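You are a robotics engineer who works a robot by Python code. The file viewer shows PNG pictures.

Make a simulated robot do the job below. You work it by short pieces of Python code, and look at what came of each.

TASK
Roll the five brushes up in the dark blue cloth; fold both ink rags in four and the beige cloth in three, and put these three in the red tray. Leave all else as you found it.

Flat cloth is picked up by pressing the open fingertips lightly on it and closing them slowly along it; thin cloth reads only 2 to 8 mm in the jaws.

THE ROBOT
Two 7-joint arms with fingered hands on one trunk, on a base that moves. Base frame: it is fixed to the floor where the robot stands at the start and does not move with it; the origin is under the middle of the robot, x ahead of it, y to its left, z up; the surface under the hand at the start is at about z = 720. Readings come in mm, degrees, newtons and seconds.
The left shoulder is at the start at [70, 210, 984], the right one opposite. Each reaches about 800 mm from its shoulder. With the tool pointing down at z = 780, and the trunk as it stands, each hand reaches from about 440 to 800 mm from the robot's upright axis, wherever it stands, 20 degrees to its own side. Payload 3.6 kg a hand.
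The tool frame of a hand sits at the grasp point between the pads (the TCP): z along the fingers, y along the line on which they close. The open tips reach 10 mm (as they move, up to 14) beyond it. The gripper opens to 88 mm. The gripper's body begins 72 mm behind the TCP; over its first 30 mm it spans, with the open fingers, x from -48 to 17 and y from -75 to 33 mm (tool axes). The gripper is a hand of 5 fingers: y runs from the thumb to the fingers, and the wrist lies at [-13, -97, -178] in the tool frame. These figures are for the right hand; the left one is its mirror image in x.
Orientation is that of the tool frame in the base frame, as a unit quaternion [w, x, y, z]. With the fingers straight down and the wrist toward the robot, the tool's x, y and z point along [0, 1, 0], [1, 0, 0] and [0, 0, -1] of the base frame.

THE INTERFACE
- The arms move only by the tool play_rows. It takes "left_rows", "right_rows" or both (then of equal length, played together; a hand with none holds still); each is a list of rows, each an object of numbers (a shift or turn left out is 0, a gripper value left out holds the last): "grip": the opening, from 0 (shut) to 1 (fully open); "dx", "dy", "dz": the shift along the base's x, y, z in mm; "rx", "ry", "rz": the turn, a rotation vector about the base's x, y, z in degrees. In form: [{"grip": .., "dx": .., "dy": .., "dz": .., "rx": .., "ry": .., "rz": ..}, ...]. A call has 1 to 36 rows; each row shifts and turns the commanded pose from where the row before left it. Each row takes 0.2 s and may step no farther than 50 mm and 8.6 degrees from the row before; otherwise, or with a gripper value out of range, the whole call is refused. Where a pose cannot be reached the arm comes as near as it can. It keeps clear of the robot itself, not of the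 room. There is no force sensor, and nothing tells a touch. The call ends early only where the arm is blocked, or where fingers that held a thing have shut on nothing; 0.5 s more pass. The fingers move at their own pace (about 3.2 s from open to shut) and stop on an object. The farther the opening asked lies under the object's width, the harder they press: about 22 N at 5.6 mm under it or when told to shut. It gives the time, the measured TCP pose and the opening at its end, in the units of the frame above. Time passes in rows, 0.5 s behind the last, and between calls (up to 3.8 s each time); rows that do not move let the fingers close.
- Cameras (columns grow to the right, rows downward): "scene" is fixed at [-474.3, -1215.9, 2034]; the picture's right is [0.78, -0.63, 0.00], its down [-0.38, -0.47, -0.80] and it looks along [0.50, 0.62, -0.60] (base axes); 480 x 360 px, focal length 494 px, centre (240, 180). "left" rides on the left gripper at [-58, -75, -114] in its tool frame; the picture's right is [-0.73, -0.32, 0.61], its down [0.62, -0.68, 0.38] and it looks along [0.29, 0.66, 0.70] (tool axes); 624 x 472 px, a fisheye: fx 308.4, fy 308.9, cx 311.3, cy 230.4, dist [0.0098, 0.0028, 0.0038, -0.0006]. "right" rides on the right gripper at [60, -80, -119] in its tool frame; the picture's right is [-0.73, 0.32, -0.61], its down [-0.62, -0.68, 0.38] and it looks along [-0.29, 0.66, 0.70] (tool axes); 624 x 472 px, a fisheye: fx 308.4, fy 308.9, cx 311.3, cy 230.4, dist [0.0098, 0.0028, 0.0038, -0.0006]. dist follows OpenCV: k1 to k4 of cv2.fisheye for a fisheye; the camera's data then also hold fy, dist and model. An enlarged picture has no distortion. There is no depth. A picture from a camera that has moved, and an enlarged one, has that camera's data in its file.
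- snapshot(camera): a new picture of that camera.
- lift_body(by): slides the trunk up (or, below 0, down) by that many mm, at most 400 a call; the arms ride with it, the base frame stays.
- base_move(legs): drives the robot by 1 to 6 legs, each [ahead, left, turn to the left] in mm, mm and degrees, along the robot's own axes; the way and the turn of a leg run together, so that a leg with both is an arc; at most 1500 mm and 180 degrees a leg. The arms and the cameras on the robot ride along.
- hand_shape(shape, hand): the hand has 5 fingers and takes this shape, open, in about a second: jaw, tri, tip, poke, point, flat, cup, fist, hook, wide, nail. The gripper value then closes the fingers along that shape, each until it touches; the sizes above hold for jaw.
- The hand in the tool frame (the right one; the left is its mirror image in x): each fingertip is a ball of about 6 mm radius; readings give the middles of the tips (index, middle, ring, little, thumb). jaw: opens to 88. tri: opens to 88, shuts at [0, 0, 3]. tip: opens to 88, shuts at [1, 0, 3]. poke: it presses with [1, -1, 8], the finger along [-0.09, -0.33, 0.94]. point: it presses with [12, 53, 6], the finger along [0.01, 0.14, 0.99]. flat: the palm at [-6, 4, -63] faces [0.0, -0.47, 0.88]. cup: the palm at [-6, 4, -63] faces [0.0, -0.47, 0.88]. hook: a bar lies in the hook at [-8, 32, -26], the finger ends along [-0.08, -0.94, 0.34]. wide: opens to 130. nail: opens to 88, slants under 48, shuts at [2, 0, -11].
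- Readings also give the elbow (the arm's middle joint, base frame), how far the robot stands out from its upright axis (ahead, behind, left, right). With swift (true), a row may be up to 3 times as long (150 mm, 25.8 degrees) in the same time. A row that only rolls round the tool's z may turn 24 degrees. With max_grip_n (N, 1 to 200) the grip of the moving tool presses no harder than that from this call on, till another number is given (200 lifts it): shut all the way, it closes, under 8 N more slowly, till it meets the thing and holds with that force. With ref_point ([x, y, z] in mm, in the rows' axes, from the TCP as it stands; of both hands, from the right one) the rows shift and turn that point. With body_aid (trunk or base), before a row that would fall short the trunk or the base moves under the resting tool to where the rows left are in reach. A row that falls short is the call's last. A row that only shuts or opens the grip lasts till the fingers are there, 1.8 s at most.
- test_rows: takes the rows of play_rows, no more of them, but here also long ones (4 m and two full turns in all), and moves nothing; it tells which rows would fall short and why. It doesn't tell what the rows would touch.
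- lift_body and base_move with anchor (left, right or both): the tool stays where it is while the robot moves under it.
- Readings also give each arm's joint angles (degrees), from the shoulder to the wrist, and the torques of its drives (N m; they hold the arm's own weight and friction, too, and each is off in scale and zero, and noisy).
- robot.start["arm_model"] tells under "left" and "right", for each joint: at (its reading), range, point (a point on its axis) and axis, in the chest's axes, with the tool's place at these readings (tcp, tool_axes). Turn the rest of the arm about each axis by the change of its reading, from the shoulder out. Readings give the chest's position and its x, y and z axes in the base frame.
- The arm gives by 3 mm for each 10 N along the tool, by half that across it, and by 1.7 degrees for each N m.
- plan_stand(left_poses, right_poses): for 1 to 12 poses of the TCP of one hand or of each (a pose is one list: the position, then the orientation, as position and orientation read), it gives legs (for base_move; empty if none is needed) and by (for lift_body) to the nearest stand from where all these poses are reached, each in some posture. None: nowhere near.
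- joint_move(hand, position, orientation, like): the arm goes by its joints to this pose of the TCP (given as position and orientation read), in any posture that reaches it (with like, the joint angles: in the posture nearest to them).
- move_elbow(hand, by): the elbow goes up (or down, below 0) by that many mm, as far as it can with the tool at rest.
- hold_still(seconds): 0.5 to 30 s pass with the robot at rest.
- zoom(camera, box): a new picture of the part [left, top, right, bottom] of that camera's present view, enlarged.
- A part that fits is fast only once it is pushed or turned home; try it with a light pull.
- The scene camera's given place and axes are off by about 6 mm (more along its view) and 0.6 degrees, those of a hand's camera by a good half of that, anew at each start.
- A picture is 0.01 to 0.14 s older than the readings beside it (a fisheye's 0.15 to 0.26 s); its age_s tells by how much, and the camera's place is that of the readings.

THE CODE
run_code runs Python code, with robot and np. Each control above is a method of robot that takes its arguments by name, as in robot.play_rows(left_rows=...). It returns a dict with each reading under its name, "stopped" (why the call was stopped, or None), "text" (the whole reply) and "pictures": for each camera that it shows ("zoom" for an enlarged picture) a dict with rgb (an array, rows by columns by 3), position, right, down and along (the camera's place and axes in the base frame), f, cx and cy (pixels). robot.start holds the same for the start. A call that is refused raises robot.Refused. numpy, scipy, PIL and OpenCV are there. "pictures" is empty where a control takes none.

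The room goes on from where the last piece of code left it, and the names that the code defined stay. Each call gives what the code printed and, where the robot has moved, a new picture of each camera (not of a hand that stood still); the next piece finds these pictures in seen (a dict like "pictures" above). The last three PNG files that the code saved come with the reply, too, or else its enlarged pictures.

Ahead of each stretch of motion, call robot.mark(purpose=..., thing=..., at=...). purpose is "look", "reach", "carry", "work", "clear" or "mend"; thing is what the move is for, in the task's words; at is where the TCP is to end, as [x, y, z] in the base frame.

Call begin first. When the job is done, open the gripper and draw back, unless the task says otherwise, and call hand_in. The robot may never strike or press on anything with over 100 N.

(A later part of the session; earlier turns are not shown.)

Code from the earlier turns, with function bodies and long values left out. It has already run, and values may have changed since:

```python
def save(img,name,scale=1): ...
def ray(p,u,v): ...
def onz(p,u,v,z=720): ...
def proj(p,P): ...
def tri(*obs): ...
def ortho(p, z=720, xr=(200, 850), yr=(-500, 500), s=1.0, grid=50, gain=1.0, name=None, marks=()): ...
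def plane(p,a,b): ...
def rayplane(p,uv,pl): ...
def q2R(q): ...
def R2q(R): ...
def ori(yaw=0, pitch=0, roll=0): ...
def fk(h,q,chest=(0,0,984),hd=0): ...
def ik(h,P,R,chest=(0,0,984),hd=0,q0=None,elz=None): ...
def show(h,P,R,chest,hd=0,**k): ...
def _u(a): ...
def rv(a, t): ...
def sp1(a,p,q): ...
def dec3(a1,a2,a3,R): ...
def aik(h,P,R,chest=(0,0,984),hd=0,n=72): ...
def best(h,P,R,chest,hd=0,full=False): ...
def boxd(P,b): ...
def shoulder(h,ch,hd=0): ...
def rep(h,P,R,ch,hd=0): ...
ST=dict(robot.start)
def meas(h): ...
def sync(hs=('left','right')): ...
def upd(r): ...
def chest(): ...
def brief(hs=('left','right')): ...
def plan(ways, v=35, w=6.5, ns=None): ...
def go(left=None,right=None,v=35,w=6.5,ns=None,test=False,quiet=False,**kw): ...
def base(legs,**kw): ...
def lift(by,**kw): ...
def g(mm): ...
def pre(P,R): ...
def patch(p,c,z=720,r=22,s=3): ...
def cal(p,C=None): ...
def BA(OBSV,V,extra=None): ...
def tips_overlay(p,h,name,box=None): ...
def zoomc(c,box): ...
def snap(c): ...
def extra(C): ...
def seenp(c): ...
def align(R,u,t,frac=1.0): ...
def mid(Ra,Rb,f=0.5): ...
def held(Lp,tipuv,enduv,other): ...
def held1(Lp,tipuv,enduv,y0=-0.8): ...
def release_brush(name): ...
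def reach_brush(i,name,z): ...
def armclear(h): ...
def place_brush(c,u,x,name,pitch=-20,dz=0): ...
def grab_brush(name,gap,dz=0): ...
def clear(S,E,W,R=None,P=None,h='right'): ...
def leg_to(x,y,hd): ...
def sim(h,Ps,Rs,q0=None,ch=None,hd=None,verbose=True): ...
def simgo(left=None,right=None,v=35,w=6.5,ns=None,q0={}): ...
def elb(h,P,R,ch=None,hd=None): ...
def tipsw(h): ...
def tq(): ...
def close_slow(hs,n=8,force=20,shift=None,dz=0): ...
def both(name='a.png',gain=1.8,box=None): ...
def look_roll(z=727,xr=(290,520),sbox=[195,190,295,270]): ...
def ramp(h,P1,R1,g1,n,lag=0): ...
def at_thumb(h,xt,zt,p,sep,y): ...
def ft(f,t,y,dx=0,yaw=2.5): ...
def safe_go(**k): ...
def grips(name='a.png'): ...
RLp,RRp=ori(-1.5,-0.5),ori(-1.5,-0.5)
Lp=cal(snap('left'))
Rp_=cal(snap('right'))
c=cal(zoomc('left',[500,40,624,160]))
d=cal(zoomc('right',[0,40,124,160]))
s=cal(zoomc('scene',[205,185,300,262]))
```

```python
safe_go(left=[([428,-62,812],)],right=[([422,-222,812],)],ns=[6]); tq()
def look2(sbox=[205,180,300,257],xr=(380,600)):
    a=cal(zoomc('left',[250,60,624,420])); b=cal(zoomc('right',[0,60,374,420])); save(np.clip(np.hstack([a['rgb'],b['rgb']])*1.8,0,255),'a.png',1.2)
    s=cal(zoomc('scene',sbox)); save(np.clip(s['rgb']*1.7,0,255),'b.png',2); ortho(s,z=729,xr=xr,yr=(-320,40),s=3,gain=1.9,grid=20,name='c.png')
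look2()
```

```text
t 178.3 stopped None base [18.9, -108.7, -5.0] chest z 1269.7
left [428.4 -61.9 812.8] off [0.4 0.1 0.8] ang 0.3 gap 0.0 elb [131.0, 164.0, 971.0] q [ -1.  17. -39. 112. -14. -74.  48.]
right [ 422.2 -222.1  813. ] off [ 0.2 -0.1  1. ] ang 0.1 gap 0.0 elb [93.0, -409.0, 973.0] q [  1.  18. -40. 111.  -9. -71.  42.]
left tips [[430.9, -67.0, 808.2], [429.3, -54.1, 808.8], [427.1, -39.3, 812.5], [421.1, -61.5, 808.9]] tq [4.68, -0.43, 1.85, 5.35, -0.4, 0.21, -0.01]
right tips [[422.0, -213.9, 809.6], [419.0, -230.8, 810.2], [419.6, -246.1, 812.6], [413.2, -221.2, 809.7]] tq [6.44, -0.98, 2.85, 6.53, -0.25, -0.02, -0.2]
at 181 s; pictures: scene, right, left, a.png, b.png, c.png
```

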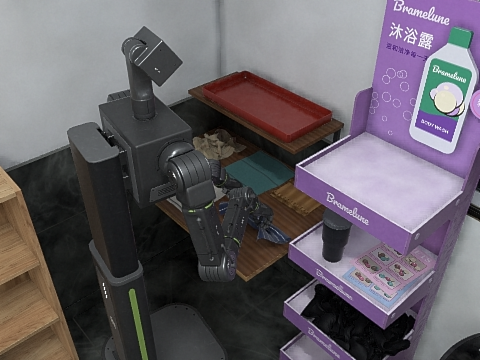

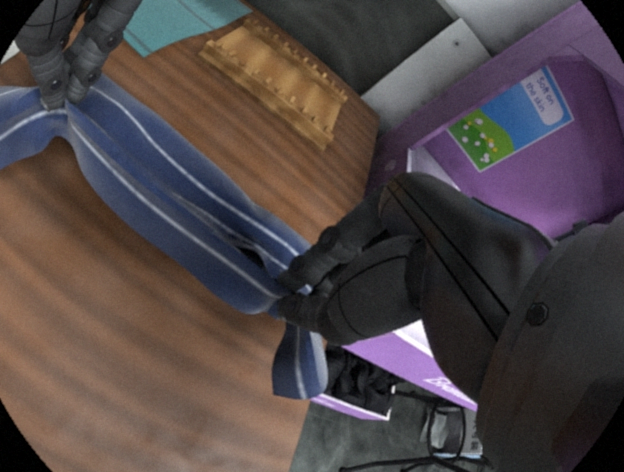

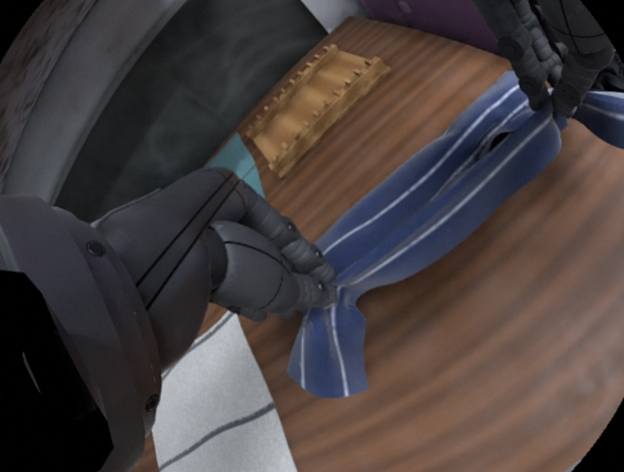

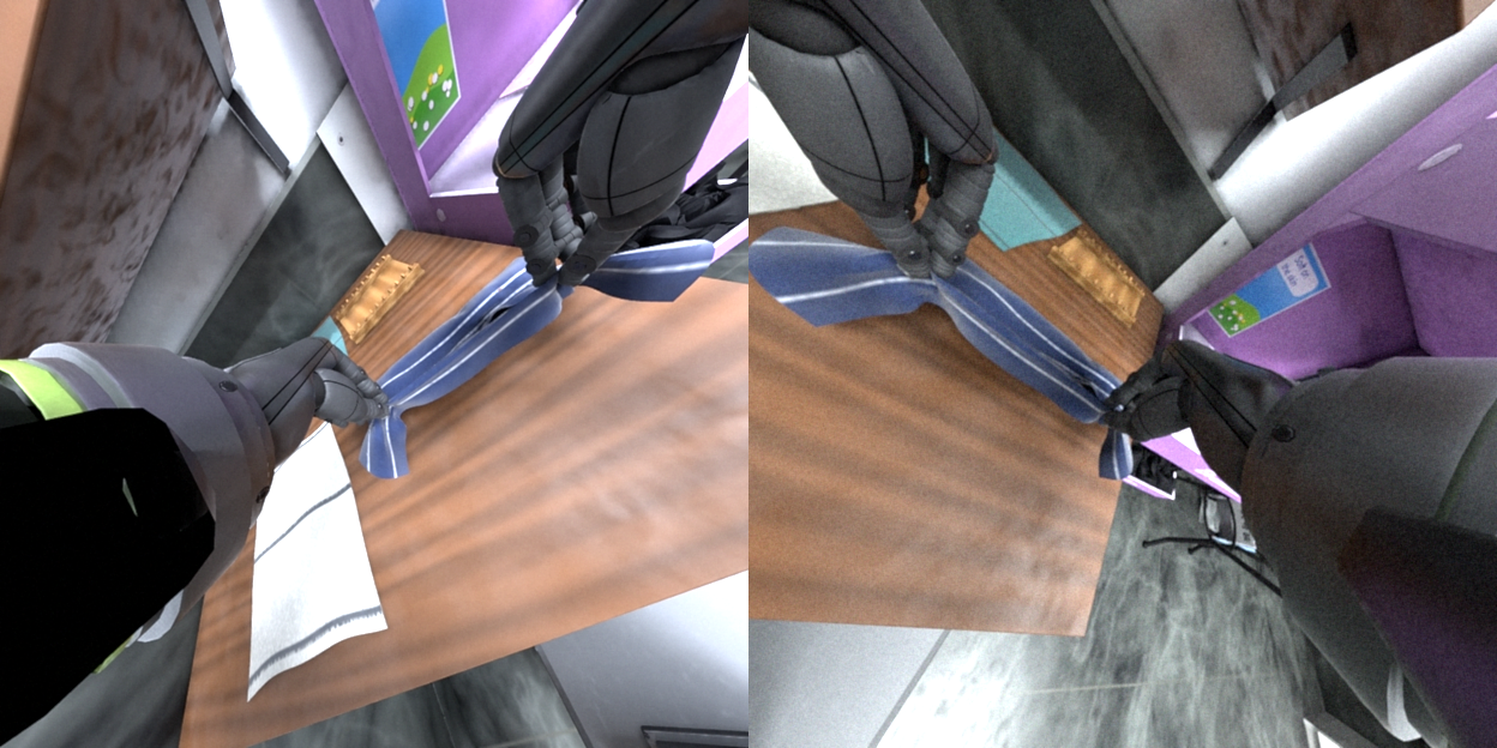

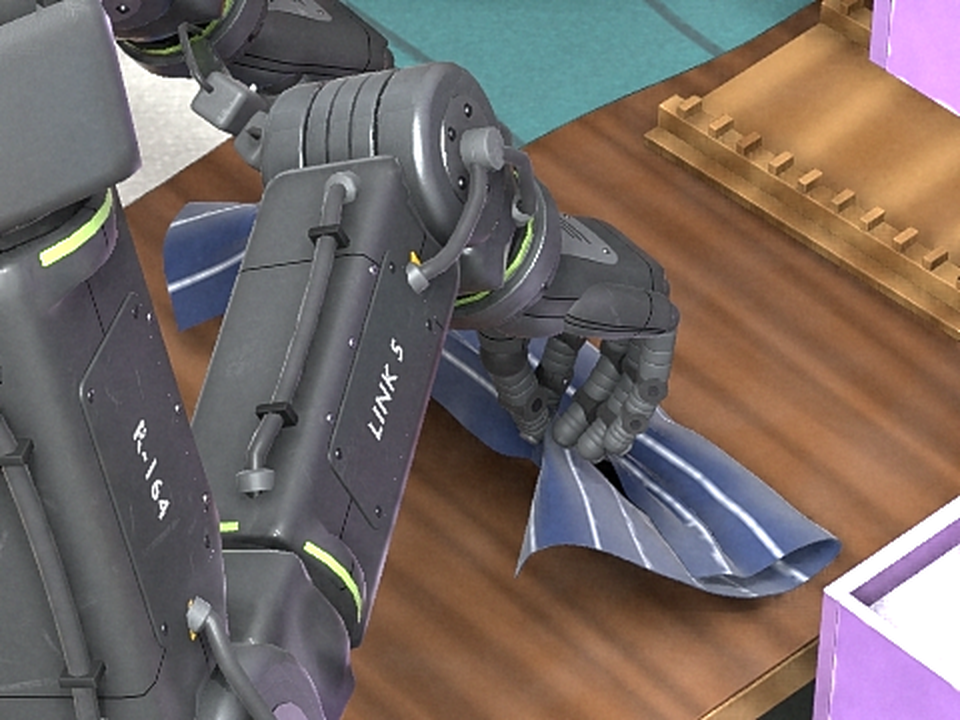

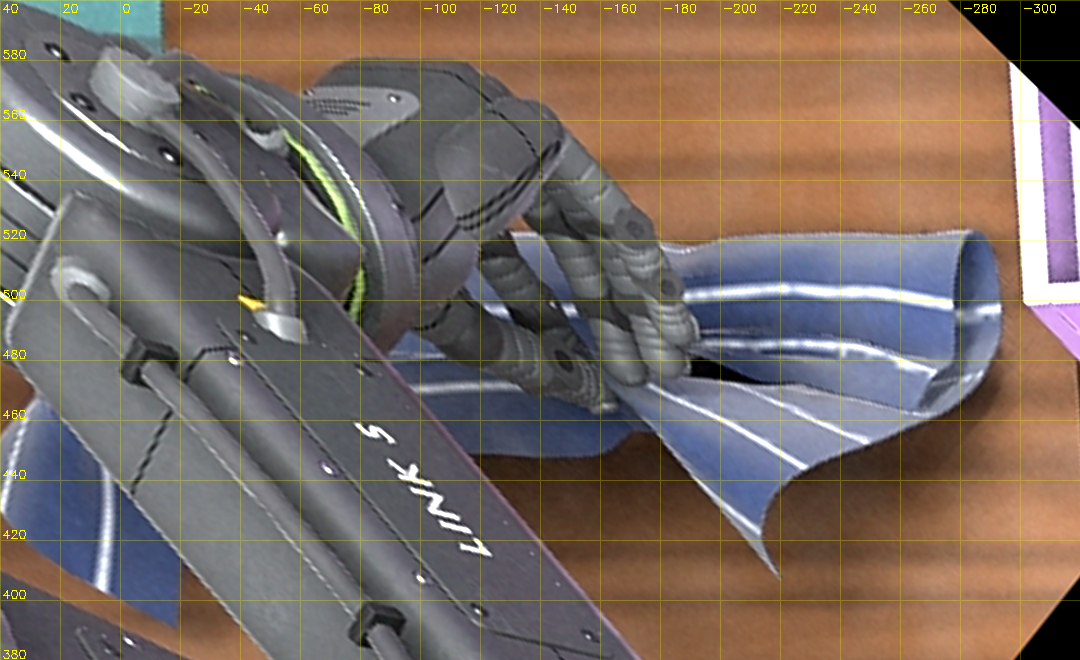

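```python
safe_go(left=[([444,-62,824],ori(-1.5,1))],right=[([438,-222,824],ori(-1.5,1))],ns=[4]); tq()
a=cal(zoomc('left',[300,50,600,330])); b=cal(zoomc('right',[30,60,330,340])); save(np.clip(np.hstack([a['rgb'],b['rgb']])*1.8,0,255),'a.png',1.2)
s=cal(zoomc('scene',[245,208,297,247])); save(np.clip(s['rgb']*1.9,0,255),'b.png',2)
s=cal(zoomc('scene',[205,180,300,257])); ortho(s,z=729,xr=(400,600),yr=(-320,40),s=3,gain=1.9,grid=20,name='c.png')
```

```text
t 185.5 stopped None base [18.9, -108.7, -5.0] chest z 1269.7
left [444.5 -62.2 825.2] off [ 0.5 -0.2  1.2] ang 0.5 gap 0.0 elb [141.0, 161.0, 971.0] q [  1.  17. -38. 112. -14. -75.  47.]
right [ 438.  -222.   824.9] off [0.  0.  0.9] ang 0.1 gap 0.0 elb [103.0, -407.0, 974.0] q [  3.  18. -39. 110.  -9. -72.  42.]
left tips [[447.2, -67.2, 820.6], [445.5, -54.4, 821.3], [443.2, -39.6, 824.9], [437.3, -61.8, 821.1]] tq [4.19, 0.33, 2.31, 5.73, -0.37, 0.35, 0.0]
right tips [[437.9, -213.8, 821.5], [434.9, -230.7, 822.0], [435.4, -246.0, 824.3], [429.1, -221.1, 821.3]] tq [6.83, -1.24, 2.95, 5.92, -0.22, 0.17, -0.21]
at 186 s; pictures: scene, right, left, a.png, b.png, c.png
```

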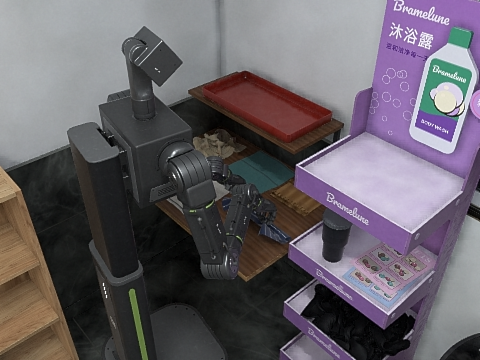

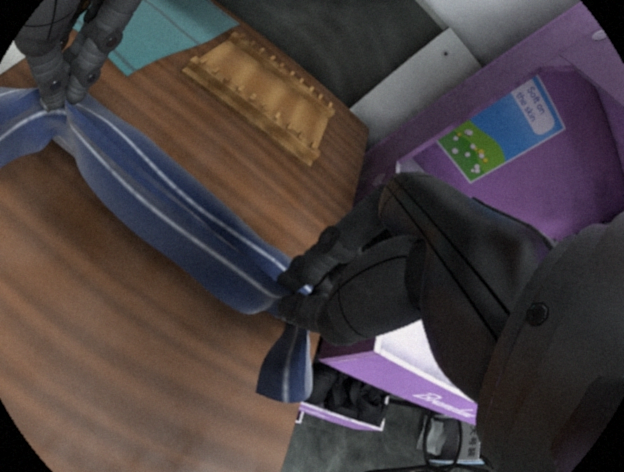

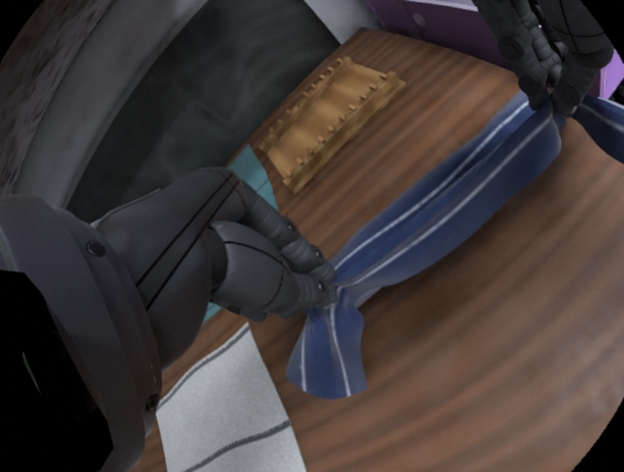

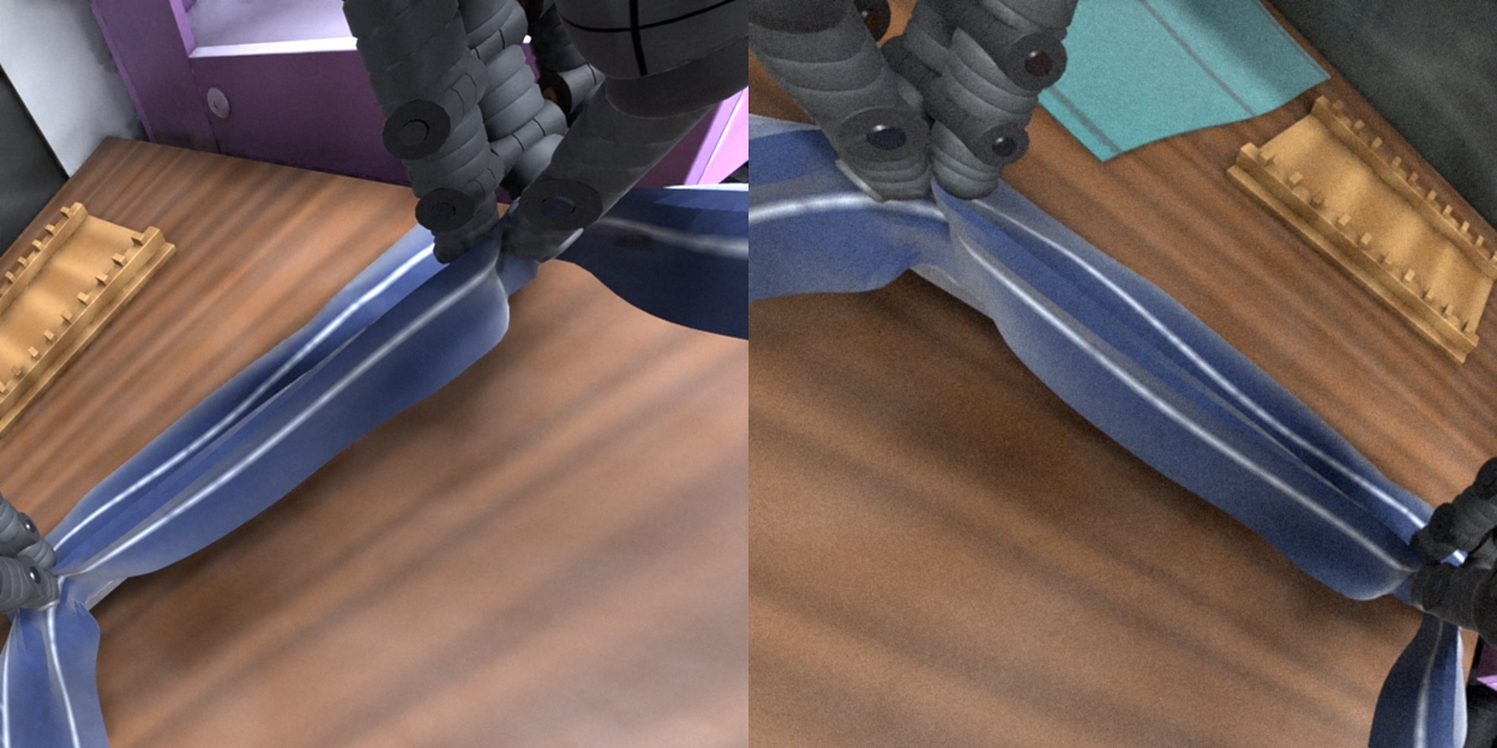

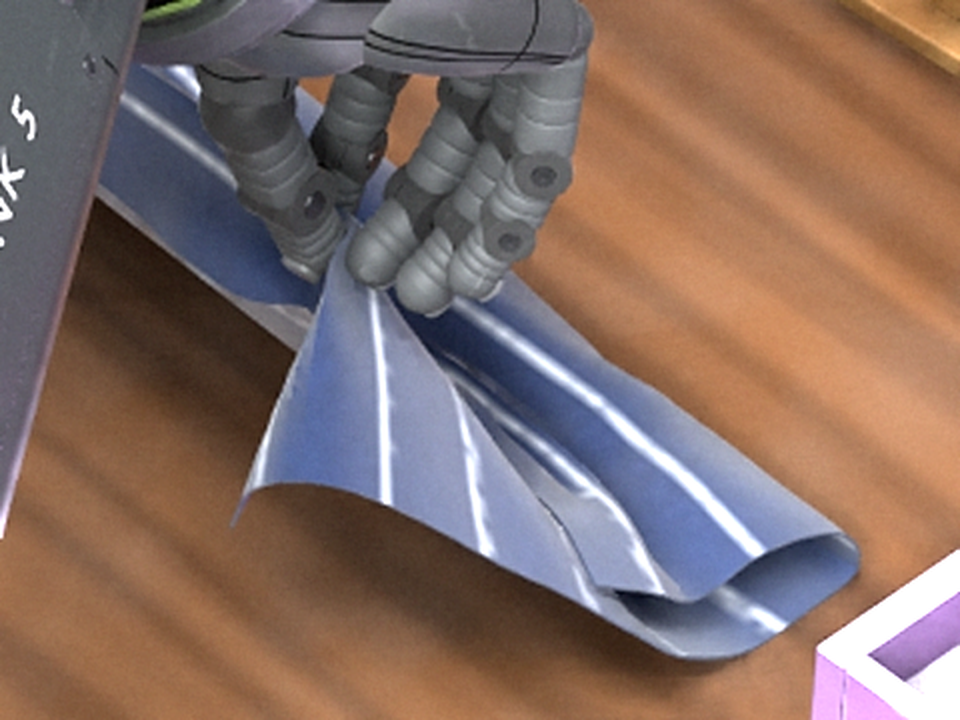

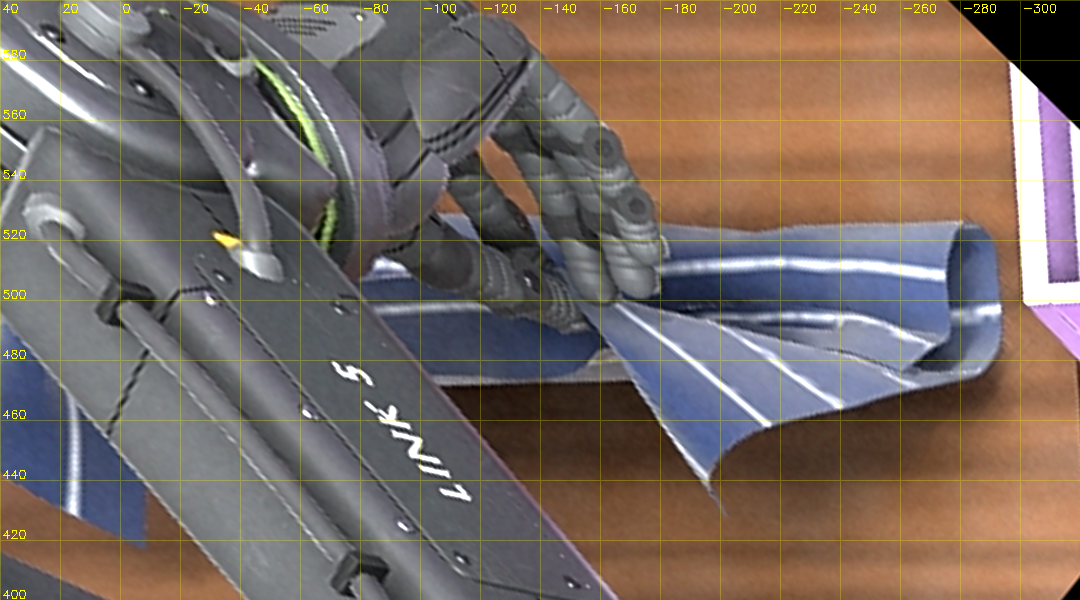

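```python
safe_go(left=[([459,-62,835],ori(-1.5,3))],right=[([453,-222,835],ori(-1.5,3))],ns=[4]); tq()
s=cal(zoomc('scene',[248,205,300,244])); save(np.clip(s['rgb']*1.9,0,255),'b.png',2)
s=cal(zoomc('scene',[205,180,300,257])); ortho(s,z=729,xr=(400,600),yr=(-320,40),s=3,gain=1.9,grid=20,name='c.png')
```

```text
t 187.3 stopped None base [18.9, -108.7, -5.0] chest z 1270.4
left [459.5 -62.  835.7] off [0.5 0.  0.7] ang 0.3 gap 0.0 elb [152.0, 162.0, 974.0] q [  3.  17. -39. 112. -13. -75.  47.]
right [ 453.4 -221.8  835.9] off [0.4 0.2 0.9] ang 0.3 gap 0.0 elb [112.0, -404.0, 975.0] q [  5.  17. -39. 110.  -9. -72.  41.]
left tips [[462.3, -67.1, 831.2], [460.7, -54.2, 831.8], [458.2, -39.4, 835.3], [452.4, -61.6, 831.3]] tq [5.63, 0.15, 1.89, 5.16, -0.5, 0.39, 0.02]
right tips [[453.4, -213.6, 832.5], [450.4, -230.5, 833.0], [450.8, -245.8, 835.3], [444.6, -220.9, 832.1]] tq [7.27, -0.99, 3.05, 6.54, -0.35, 0.16, -0.17]
at 188 s; pictures: scene, right, left, b.png, c.png
```

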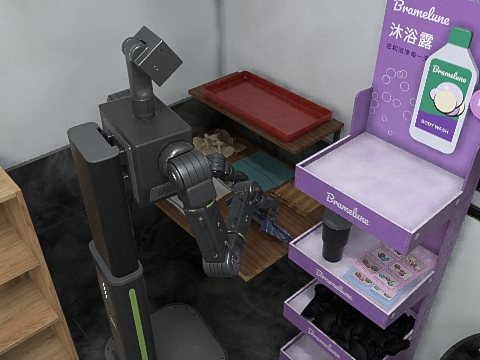

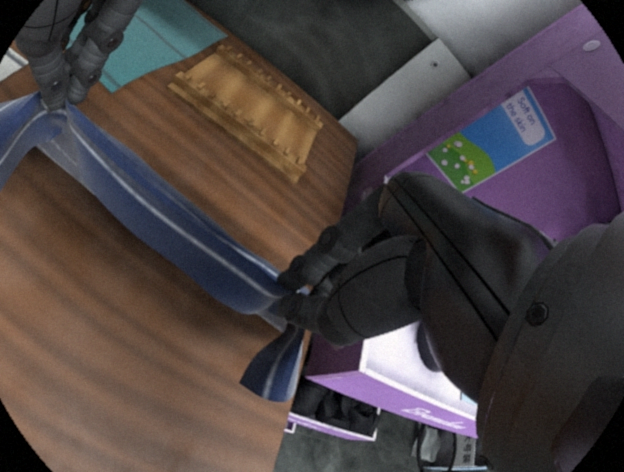

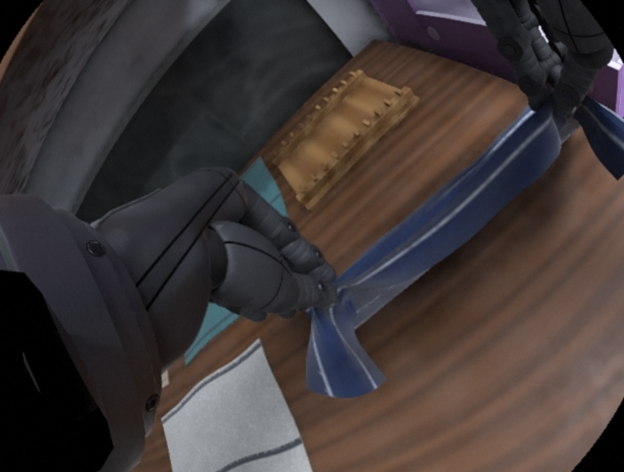

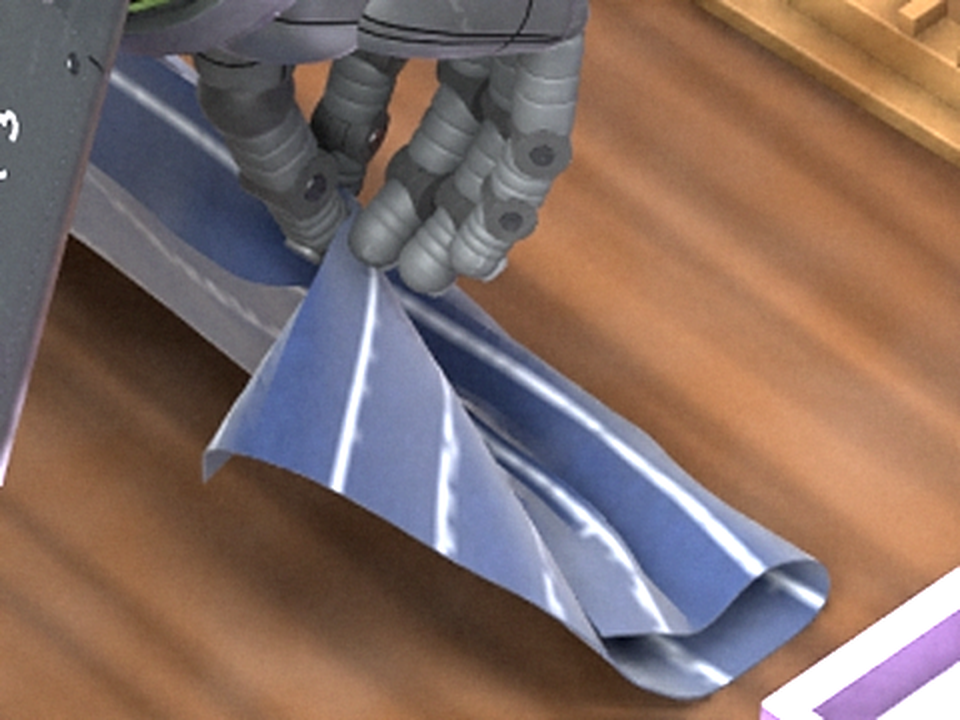

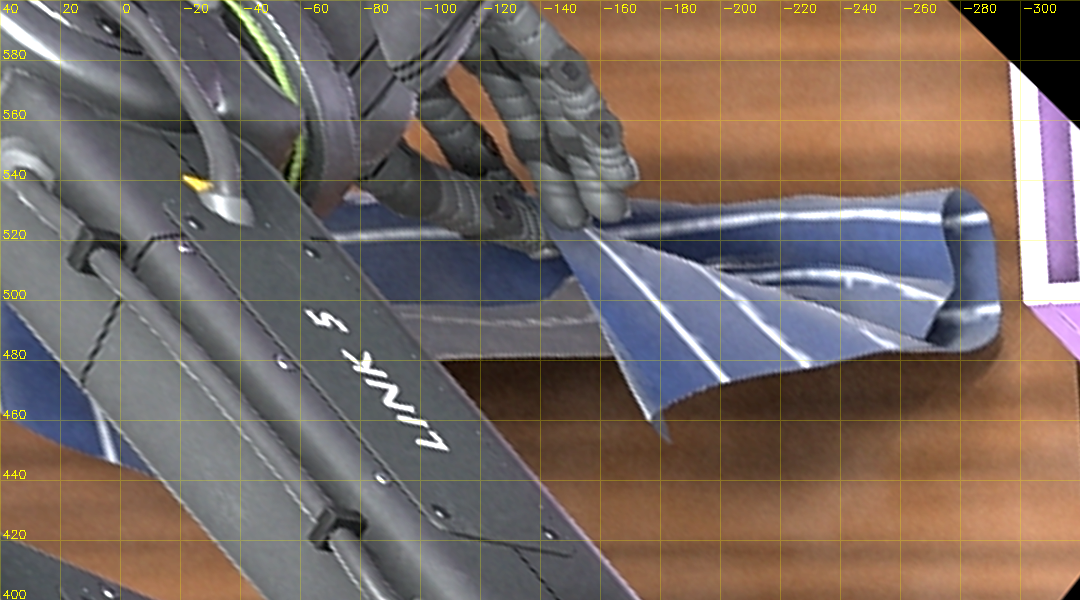

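```python
robot.mark(purpose='work',thing='tail of the dark blue cloth over the bundle',at=[582,-62,733])
pts=[(492,838,2),(530,829,1),(560,808,0),(579,775,-2),(583,748,-4),(582,733,-5)]
wl=[([x,-62,z],ori(-1.5,p)) for x,z,p in pts]; wr=[([x-5,-222,z],ori(-1.5,p)) for x,z,p in pts]
ns=[3,3,3,3,2,2]
simgo(left=wl,right=wr,ns=ns); go(left=wl,right=wr,ns=ns,test=True)
safe_go(left=wl,right=wr,ns=ns); tq(); print(armclear('right'))
look2(sbox=[215,175,305,250],xr=(420,650))
```

```text
left worst (61, 'shelf', 11, array([242., 118., 995.])) | min margin 7 max jump 5 | end (87, 'shelf') [ 260.   95. 1003.] [ 25.   6. -36.  60.  -1. -52.  40.]
right worst (44, 'stand_top', 8, array([ 193., -375.,  992.])) | min margin 10 max jump 5 | end (62, 'stand_top') [ 240. -338. 1014.] [ 29.   3. -40.  54.   3. -48.  35.]
n 16 max step 14 ['every row is in reach']
t 192.0 stopped None base [18.9, -108.7, -5.0] chest z 1270.7
left [582.7 -61.9 734.4] off [0.7 0.1 1.4] ang 0.3 gap 0.0 elb [262.0, 103.0, 1005.0] q [ 26.   8. -40.  62.   0. -53.  43.]
right [ 577.6 -221.9  733.9] off [0.6 0.1 0.9] ang 0.3 gap 0.0 elb [240.0, -345.0, 1014.0] q [ 30.   4. -42.  55.   3. -49.  38.]
left tips [[584.9, -66.9, 729.6], [583.4, -54.1, 730.4], [581.4, -39.3, 734.2], [575.1, -61.5, 731.0]] tq [9.61, -1.47, 2.27, 4.44, -0.37, 0.29, 0.04]
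right tips [[577.2, -213.7, 730.5], [574.2, -230.6, 731.4], [574.8, -245.9, 733.6], [568.4, -220.9, 731.3]] tq [11.26, -1.79, 2.79, 5.39, -0.12, 0.07, -0.21]
((61, 'stand_top'), array([ 240.3, -342.2, 1014.5]), array([ 493.9, -228.8,  922.4]))
at 192 s; pictures: scene, right, left, a.png, b.png, c.png
```

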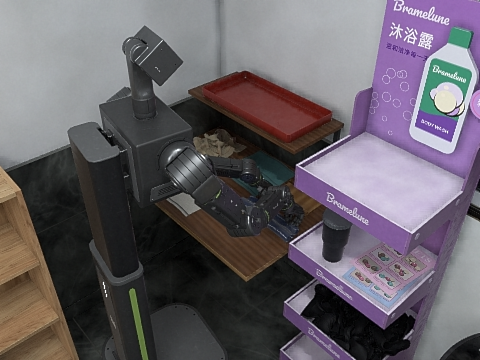

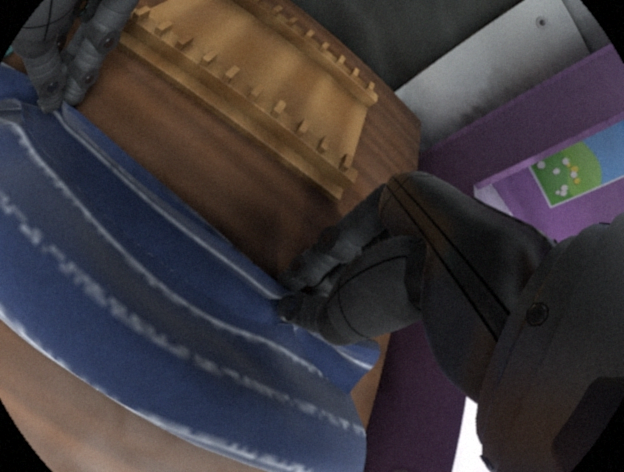

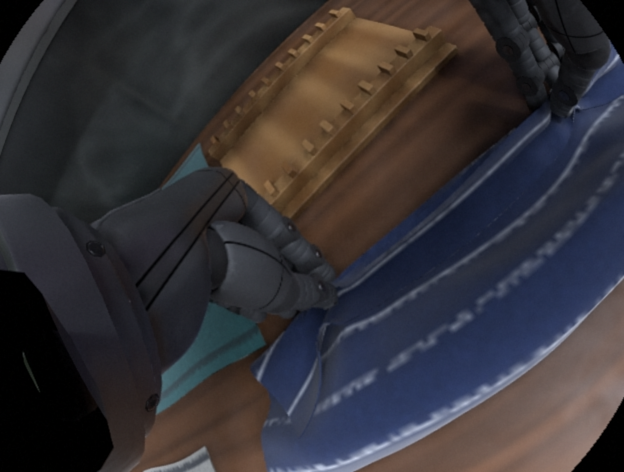

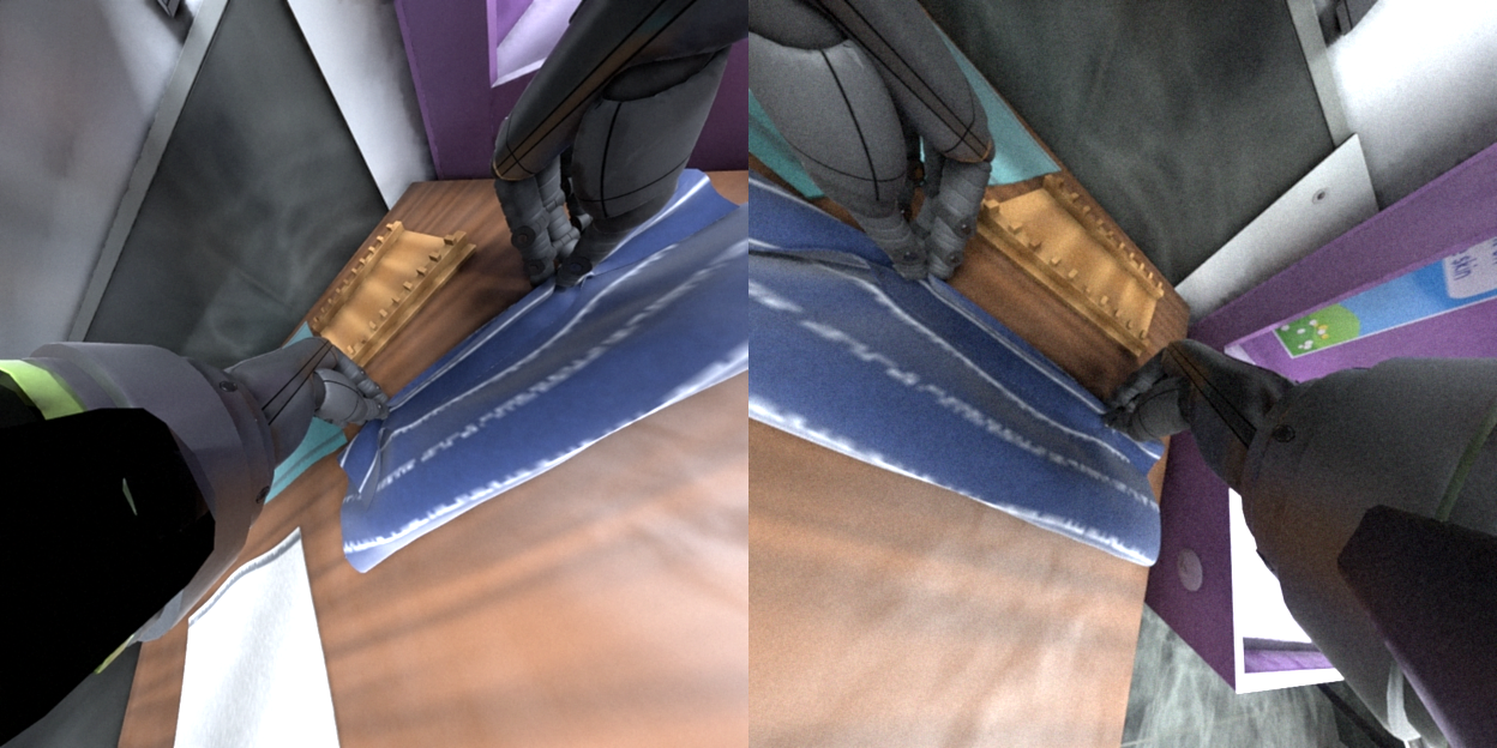

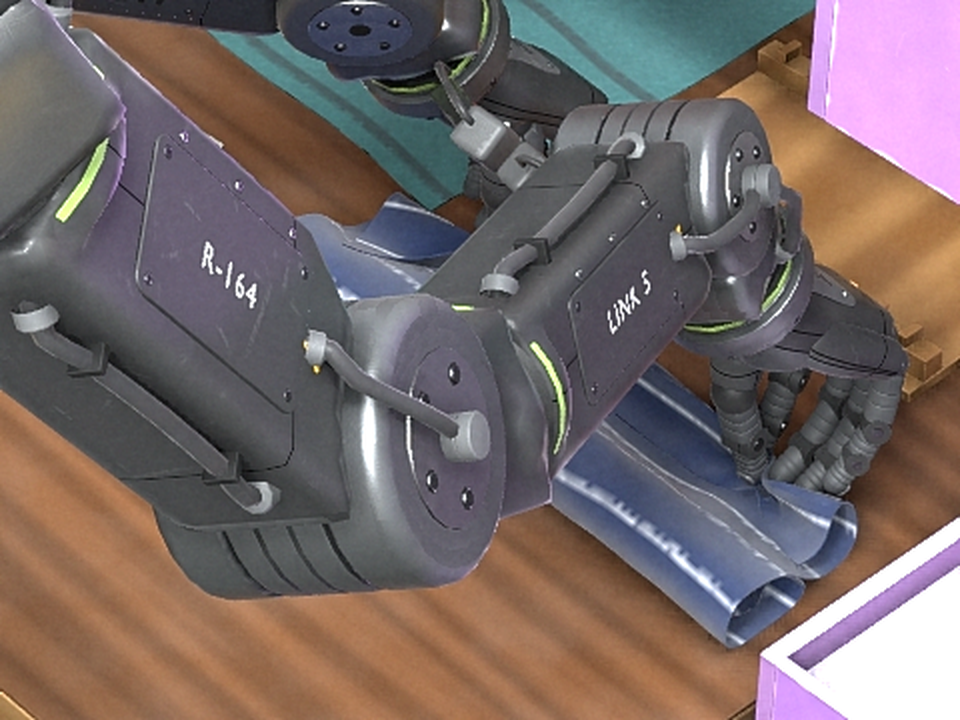

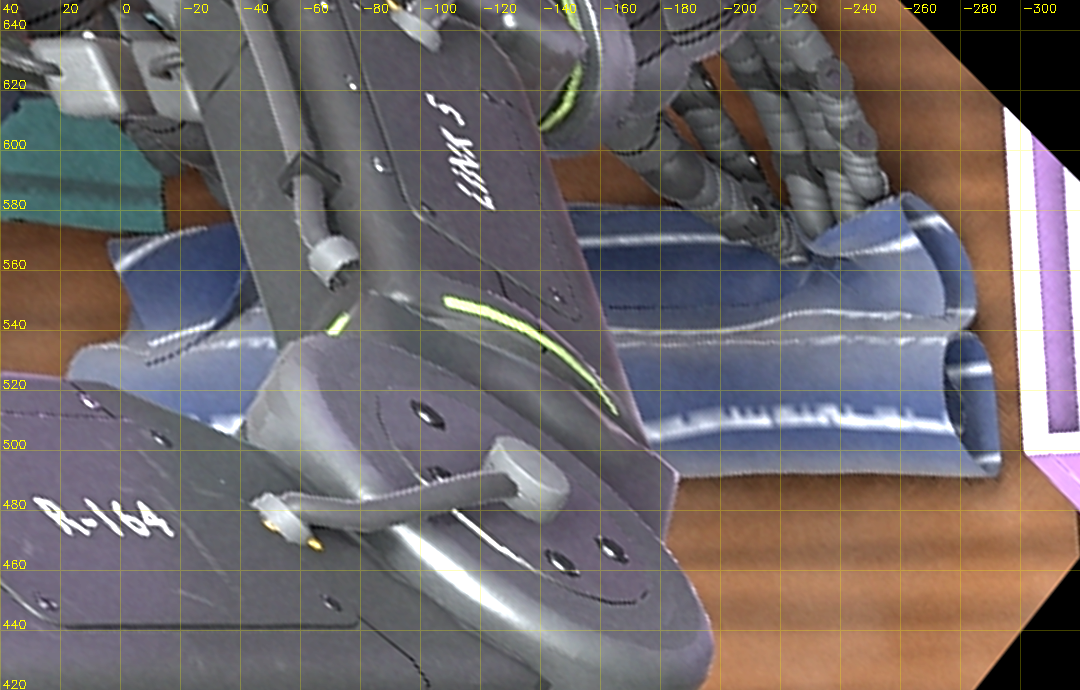

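```python
robot.mark(purpose='work',thing='end of the dark blue cloth',at=[612,-62,735])
def thumb_at(x,y,z,p,gap,yaw=-1.5):
    R=ori(yaw,p); return np.array([x,y,z])-R.apply([0,-(gap/2+6),2.5]),R,g(gap)
wl=[thumb_at(568,-62,731,5,14),thumb_at(567,-62,727,15,14),thumb_at(602,-62,726.5,18,14),thumb_at(603,-62,745,18,14)]
wr=[thumb_at(562,-222,731,5,14),thumb_at(561,-222,727,15,14),thumb_at(598,-222,726.5,18,14),thumb_at(599,-222,745,18,14)]
ns=[3,2,5,2]
simgo(left=wl,right=wr,ns=ns)
safe_go(left=wl,right=wr,ns=ns,max_grip_n=200); tq()
look2(sbox=[215,175,305,250],xr=(420,650))
```

```text
left worst (83, 'table', 10, array([238.,  92., 992.])) | min margin 28 max jump 10 | end (102, 'table') [236. 102. 992.] [ 20.   7. -37.  62. -32. -36.  64.]
right worst (60, 'stand_top', 0, array([ 243., -342., 1016.])) | min margin 24 max jump 10 | end (92, 'stand_low') [ 213. -338.  998.] [ 23.   4. -38.  56. -29. -30.  58.]
t 195.2 stopped None base [18.9, -108.7, -5.0] chest z 1269.4
left [614.7 -62.1 752.3] off [0.1 0.2 0.9] ang 0.6 gap 15.2 elb [235.0, 105.0, 989.0] q [ 20.   8. -38.  64. -30. -38.  64.]
right [ 611.1 -222.3  751.2] off [ 0.5  0.  -0.2] ang 0.3 gap 15.9 elb [211.0, -340.0, 995.0] q [ 23.   3. -38.  58. -29. -31.  58.]
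left tips [[628.2, -66.8, 753.8], [628.4, -52.4, 753.2], [627.3, -38.5, 756.3], [602.0, -61.2, 745.5]] tq [9.03, -0.42, 1.75, 4.93, -0.36, 0.21, -0.01]
right tips [[624.5, -217.7, 752.0], [623.9, -231.4, 752.0], [622.4, -245.6, 755.5], [598.3, -222.1, 745.4]] tq [11.26, -2.27, 2.46, 6.34, -0.18, -0.02, -0.2]
at 195 s; pictures: scene, right, left, a.png, b.png, c.png
```

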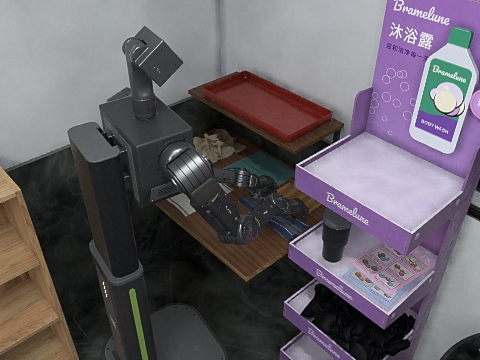

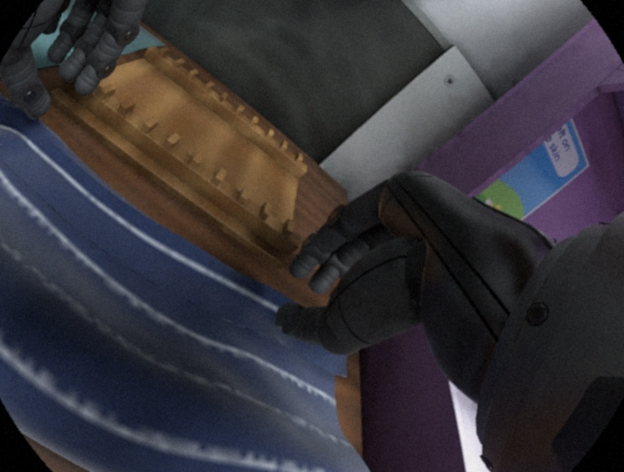

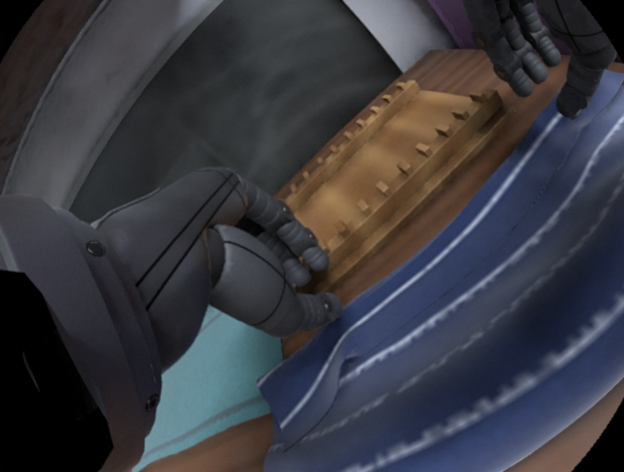

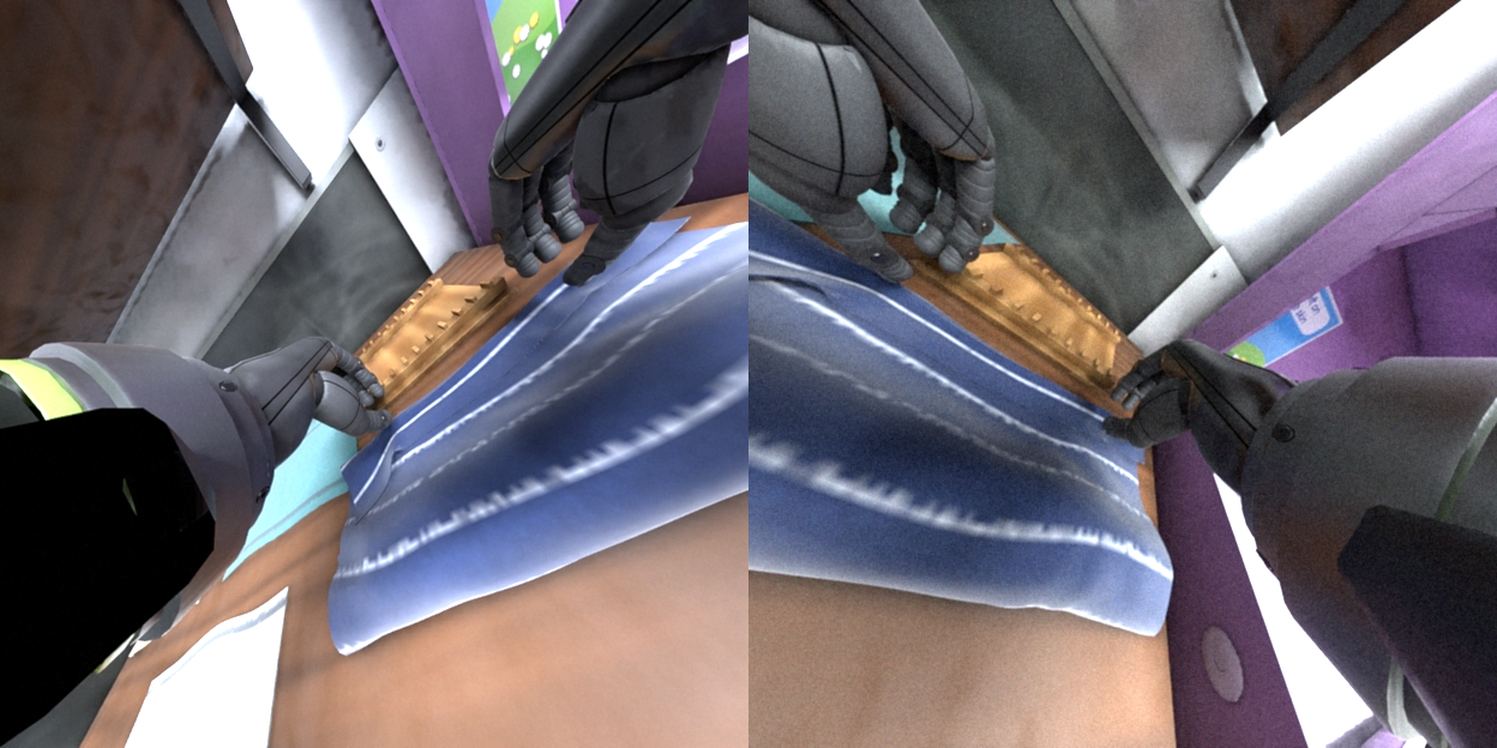

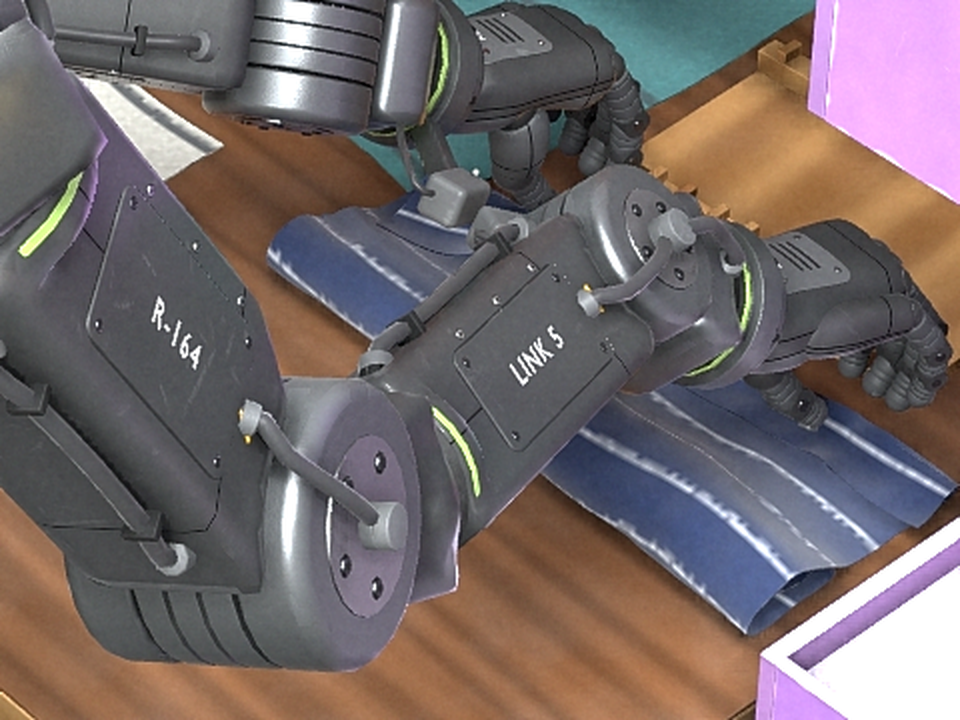

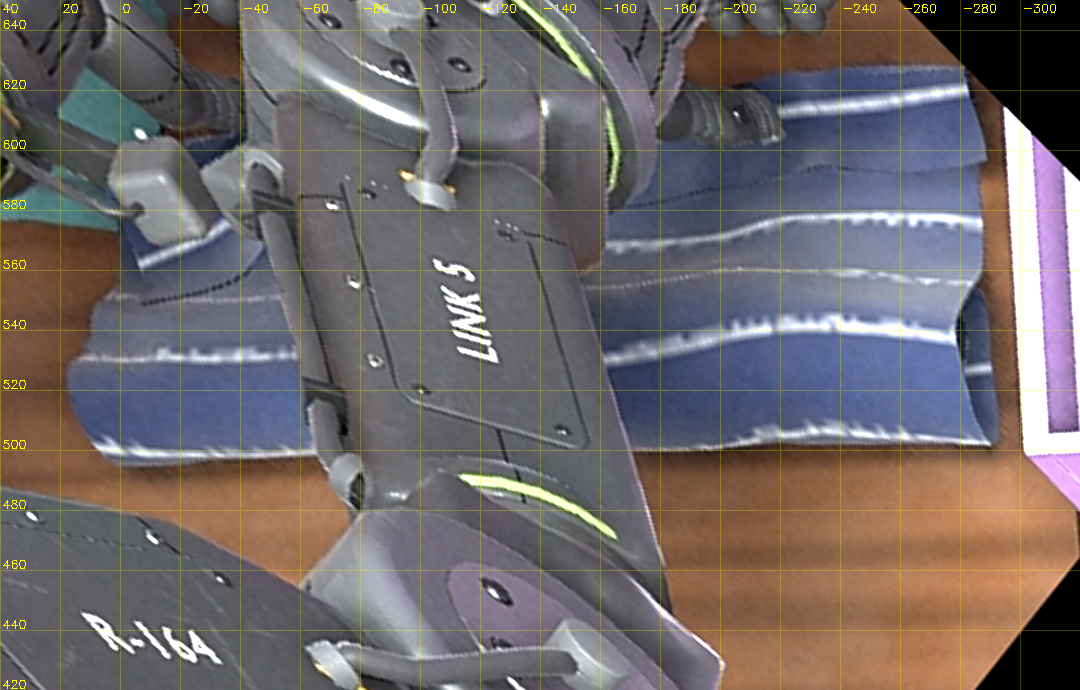

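```python
import inspect
brief()
```

```text
t 195.2 stopped None base [18.9, -108.7, -5.0] chest z 1269.4
left [614.7 -62.1 752.3] off [0.1 0.2 0.9] ang 0.6 gap 15.2 elb [235.0, 105.0, 989.0] q [ 20.   8. -38.  64. -30. -38.  64.]
right [ 611.1 -222.3  751.2] off [ 0.5  0.  -0.2] ang 0.3 gap 15.9 elb [211.0, -340.0, 995.0] q [ 23.   3. -38.  58. -29. -31.  58.]
at 195 s; pictures: none, as the robot has not moved
```

```python
s=snap('scene'); save(np.clip(s['rgb']*1.4,0,255),'a.png',2)
a=snap('left'); b=snap('right'); save(np.clip(np.hstack([a['rgb'],b['rgb']])*1.7,0,255),'b.png',1.3)
s=cal(zoomc('scene',[205,165,310,250])); save(np.clip(s['rgb']*1.7,0,255),'c.png',2)
```

```text
at 195 s; pictures: a.png, b.png, c.png
```

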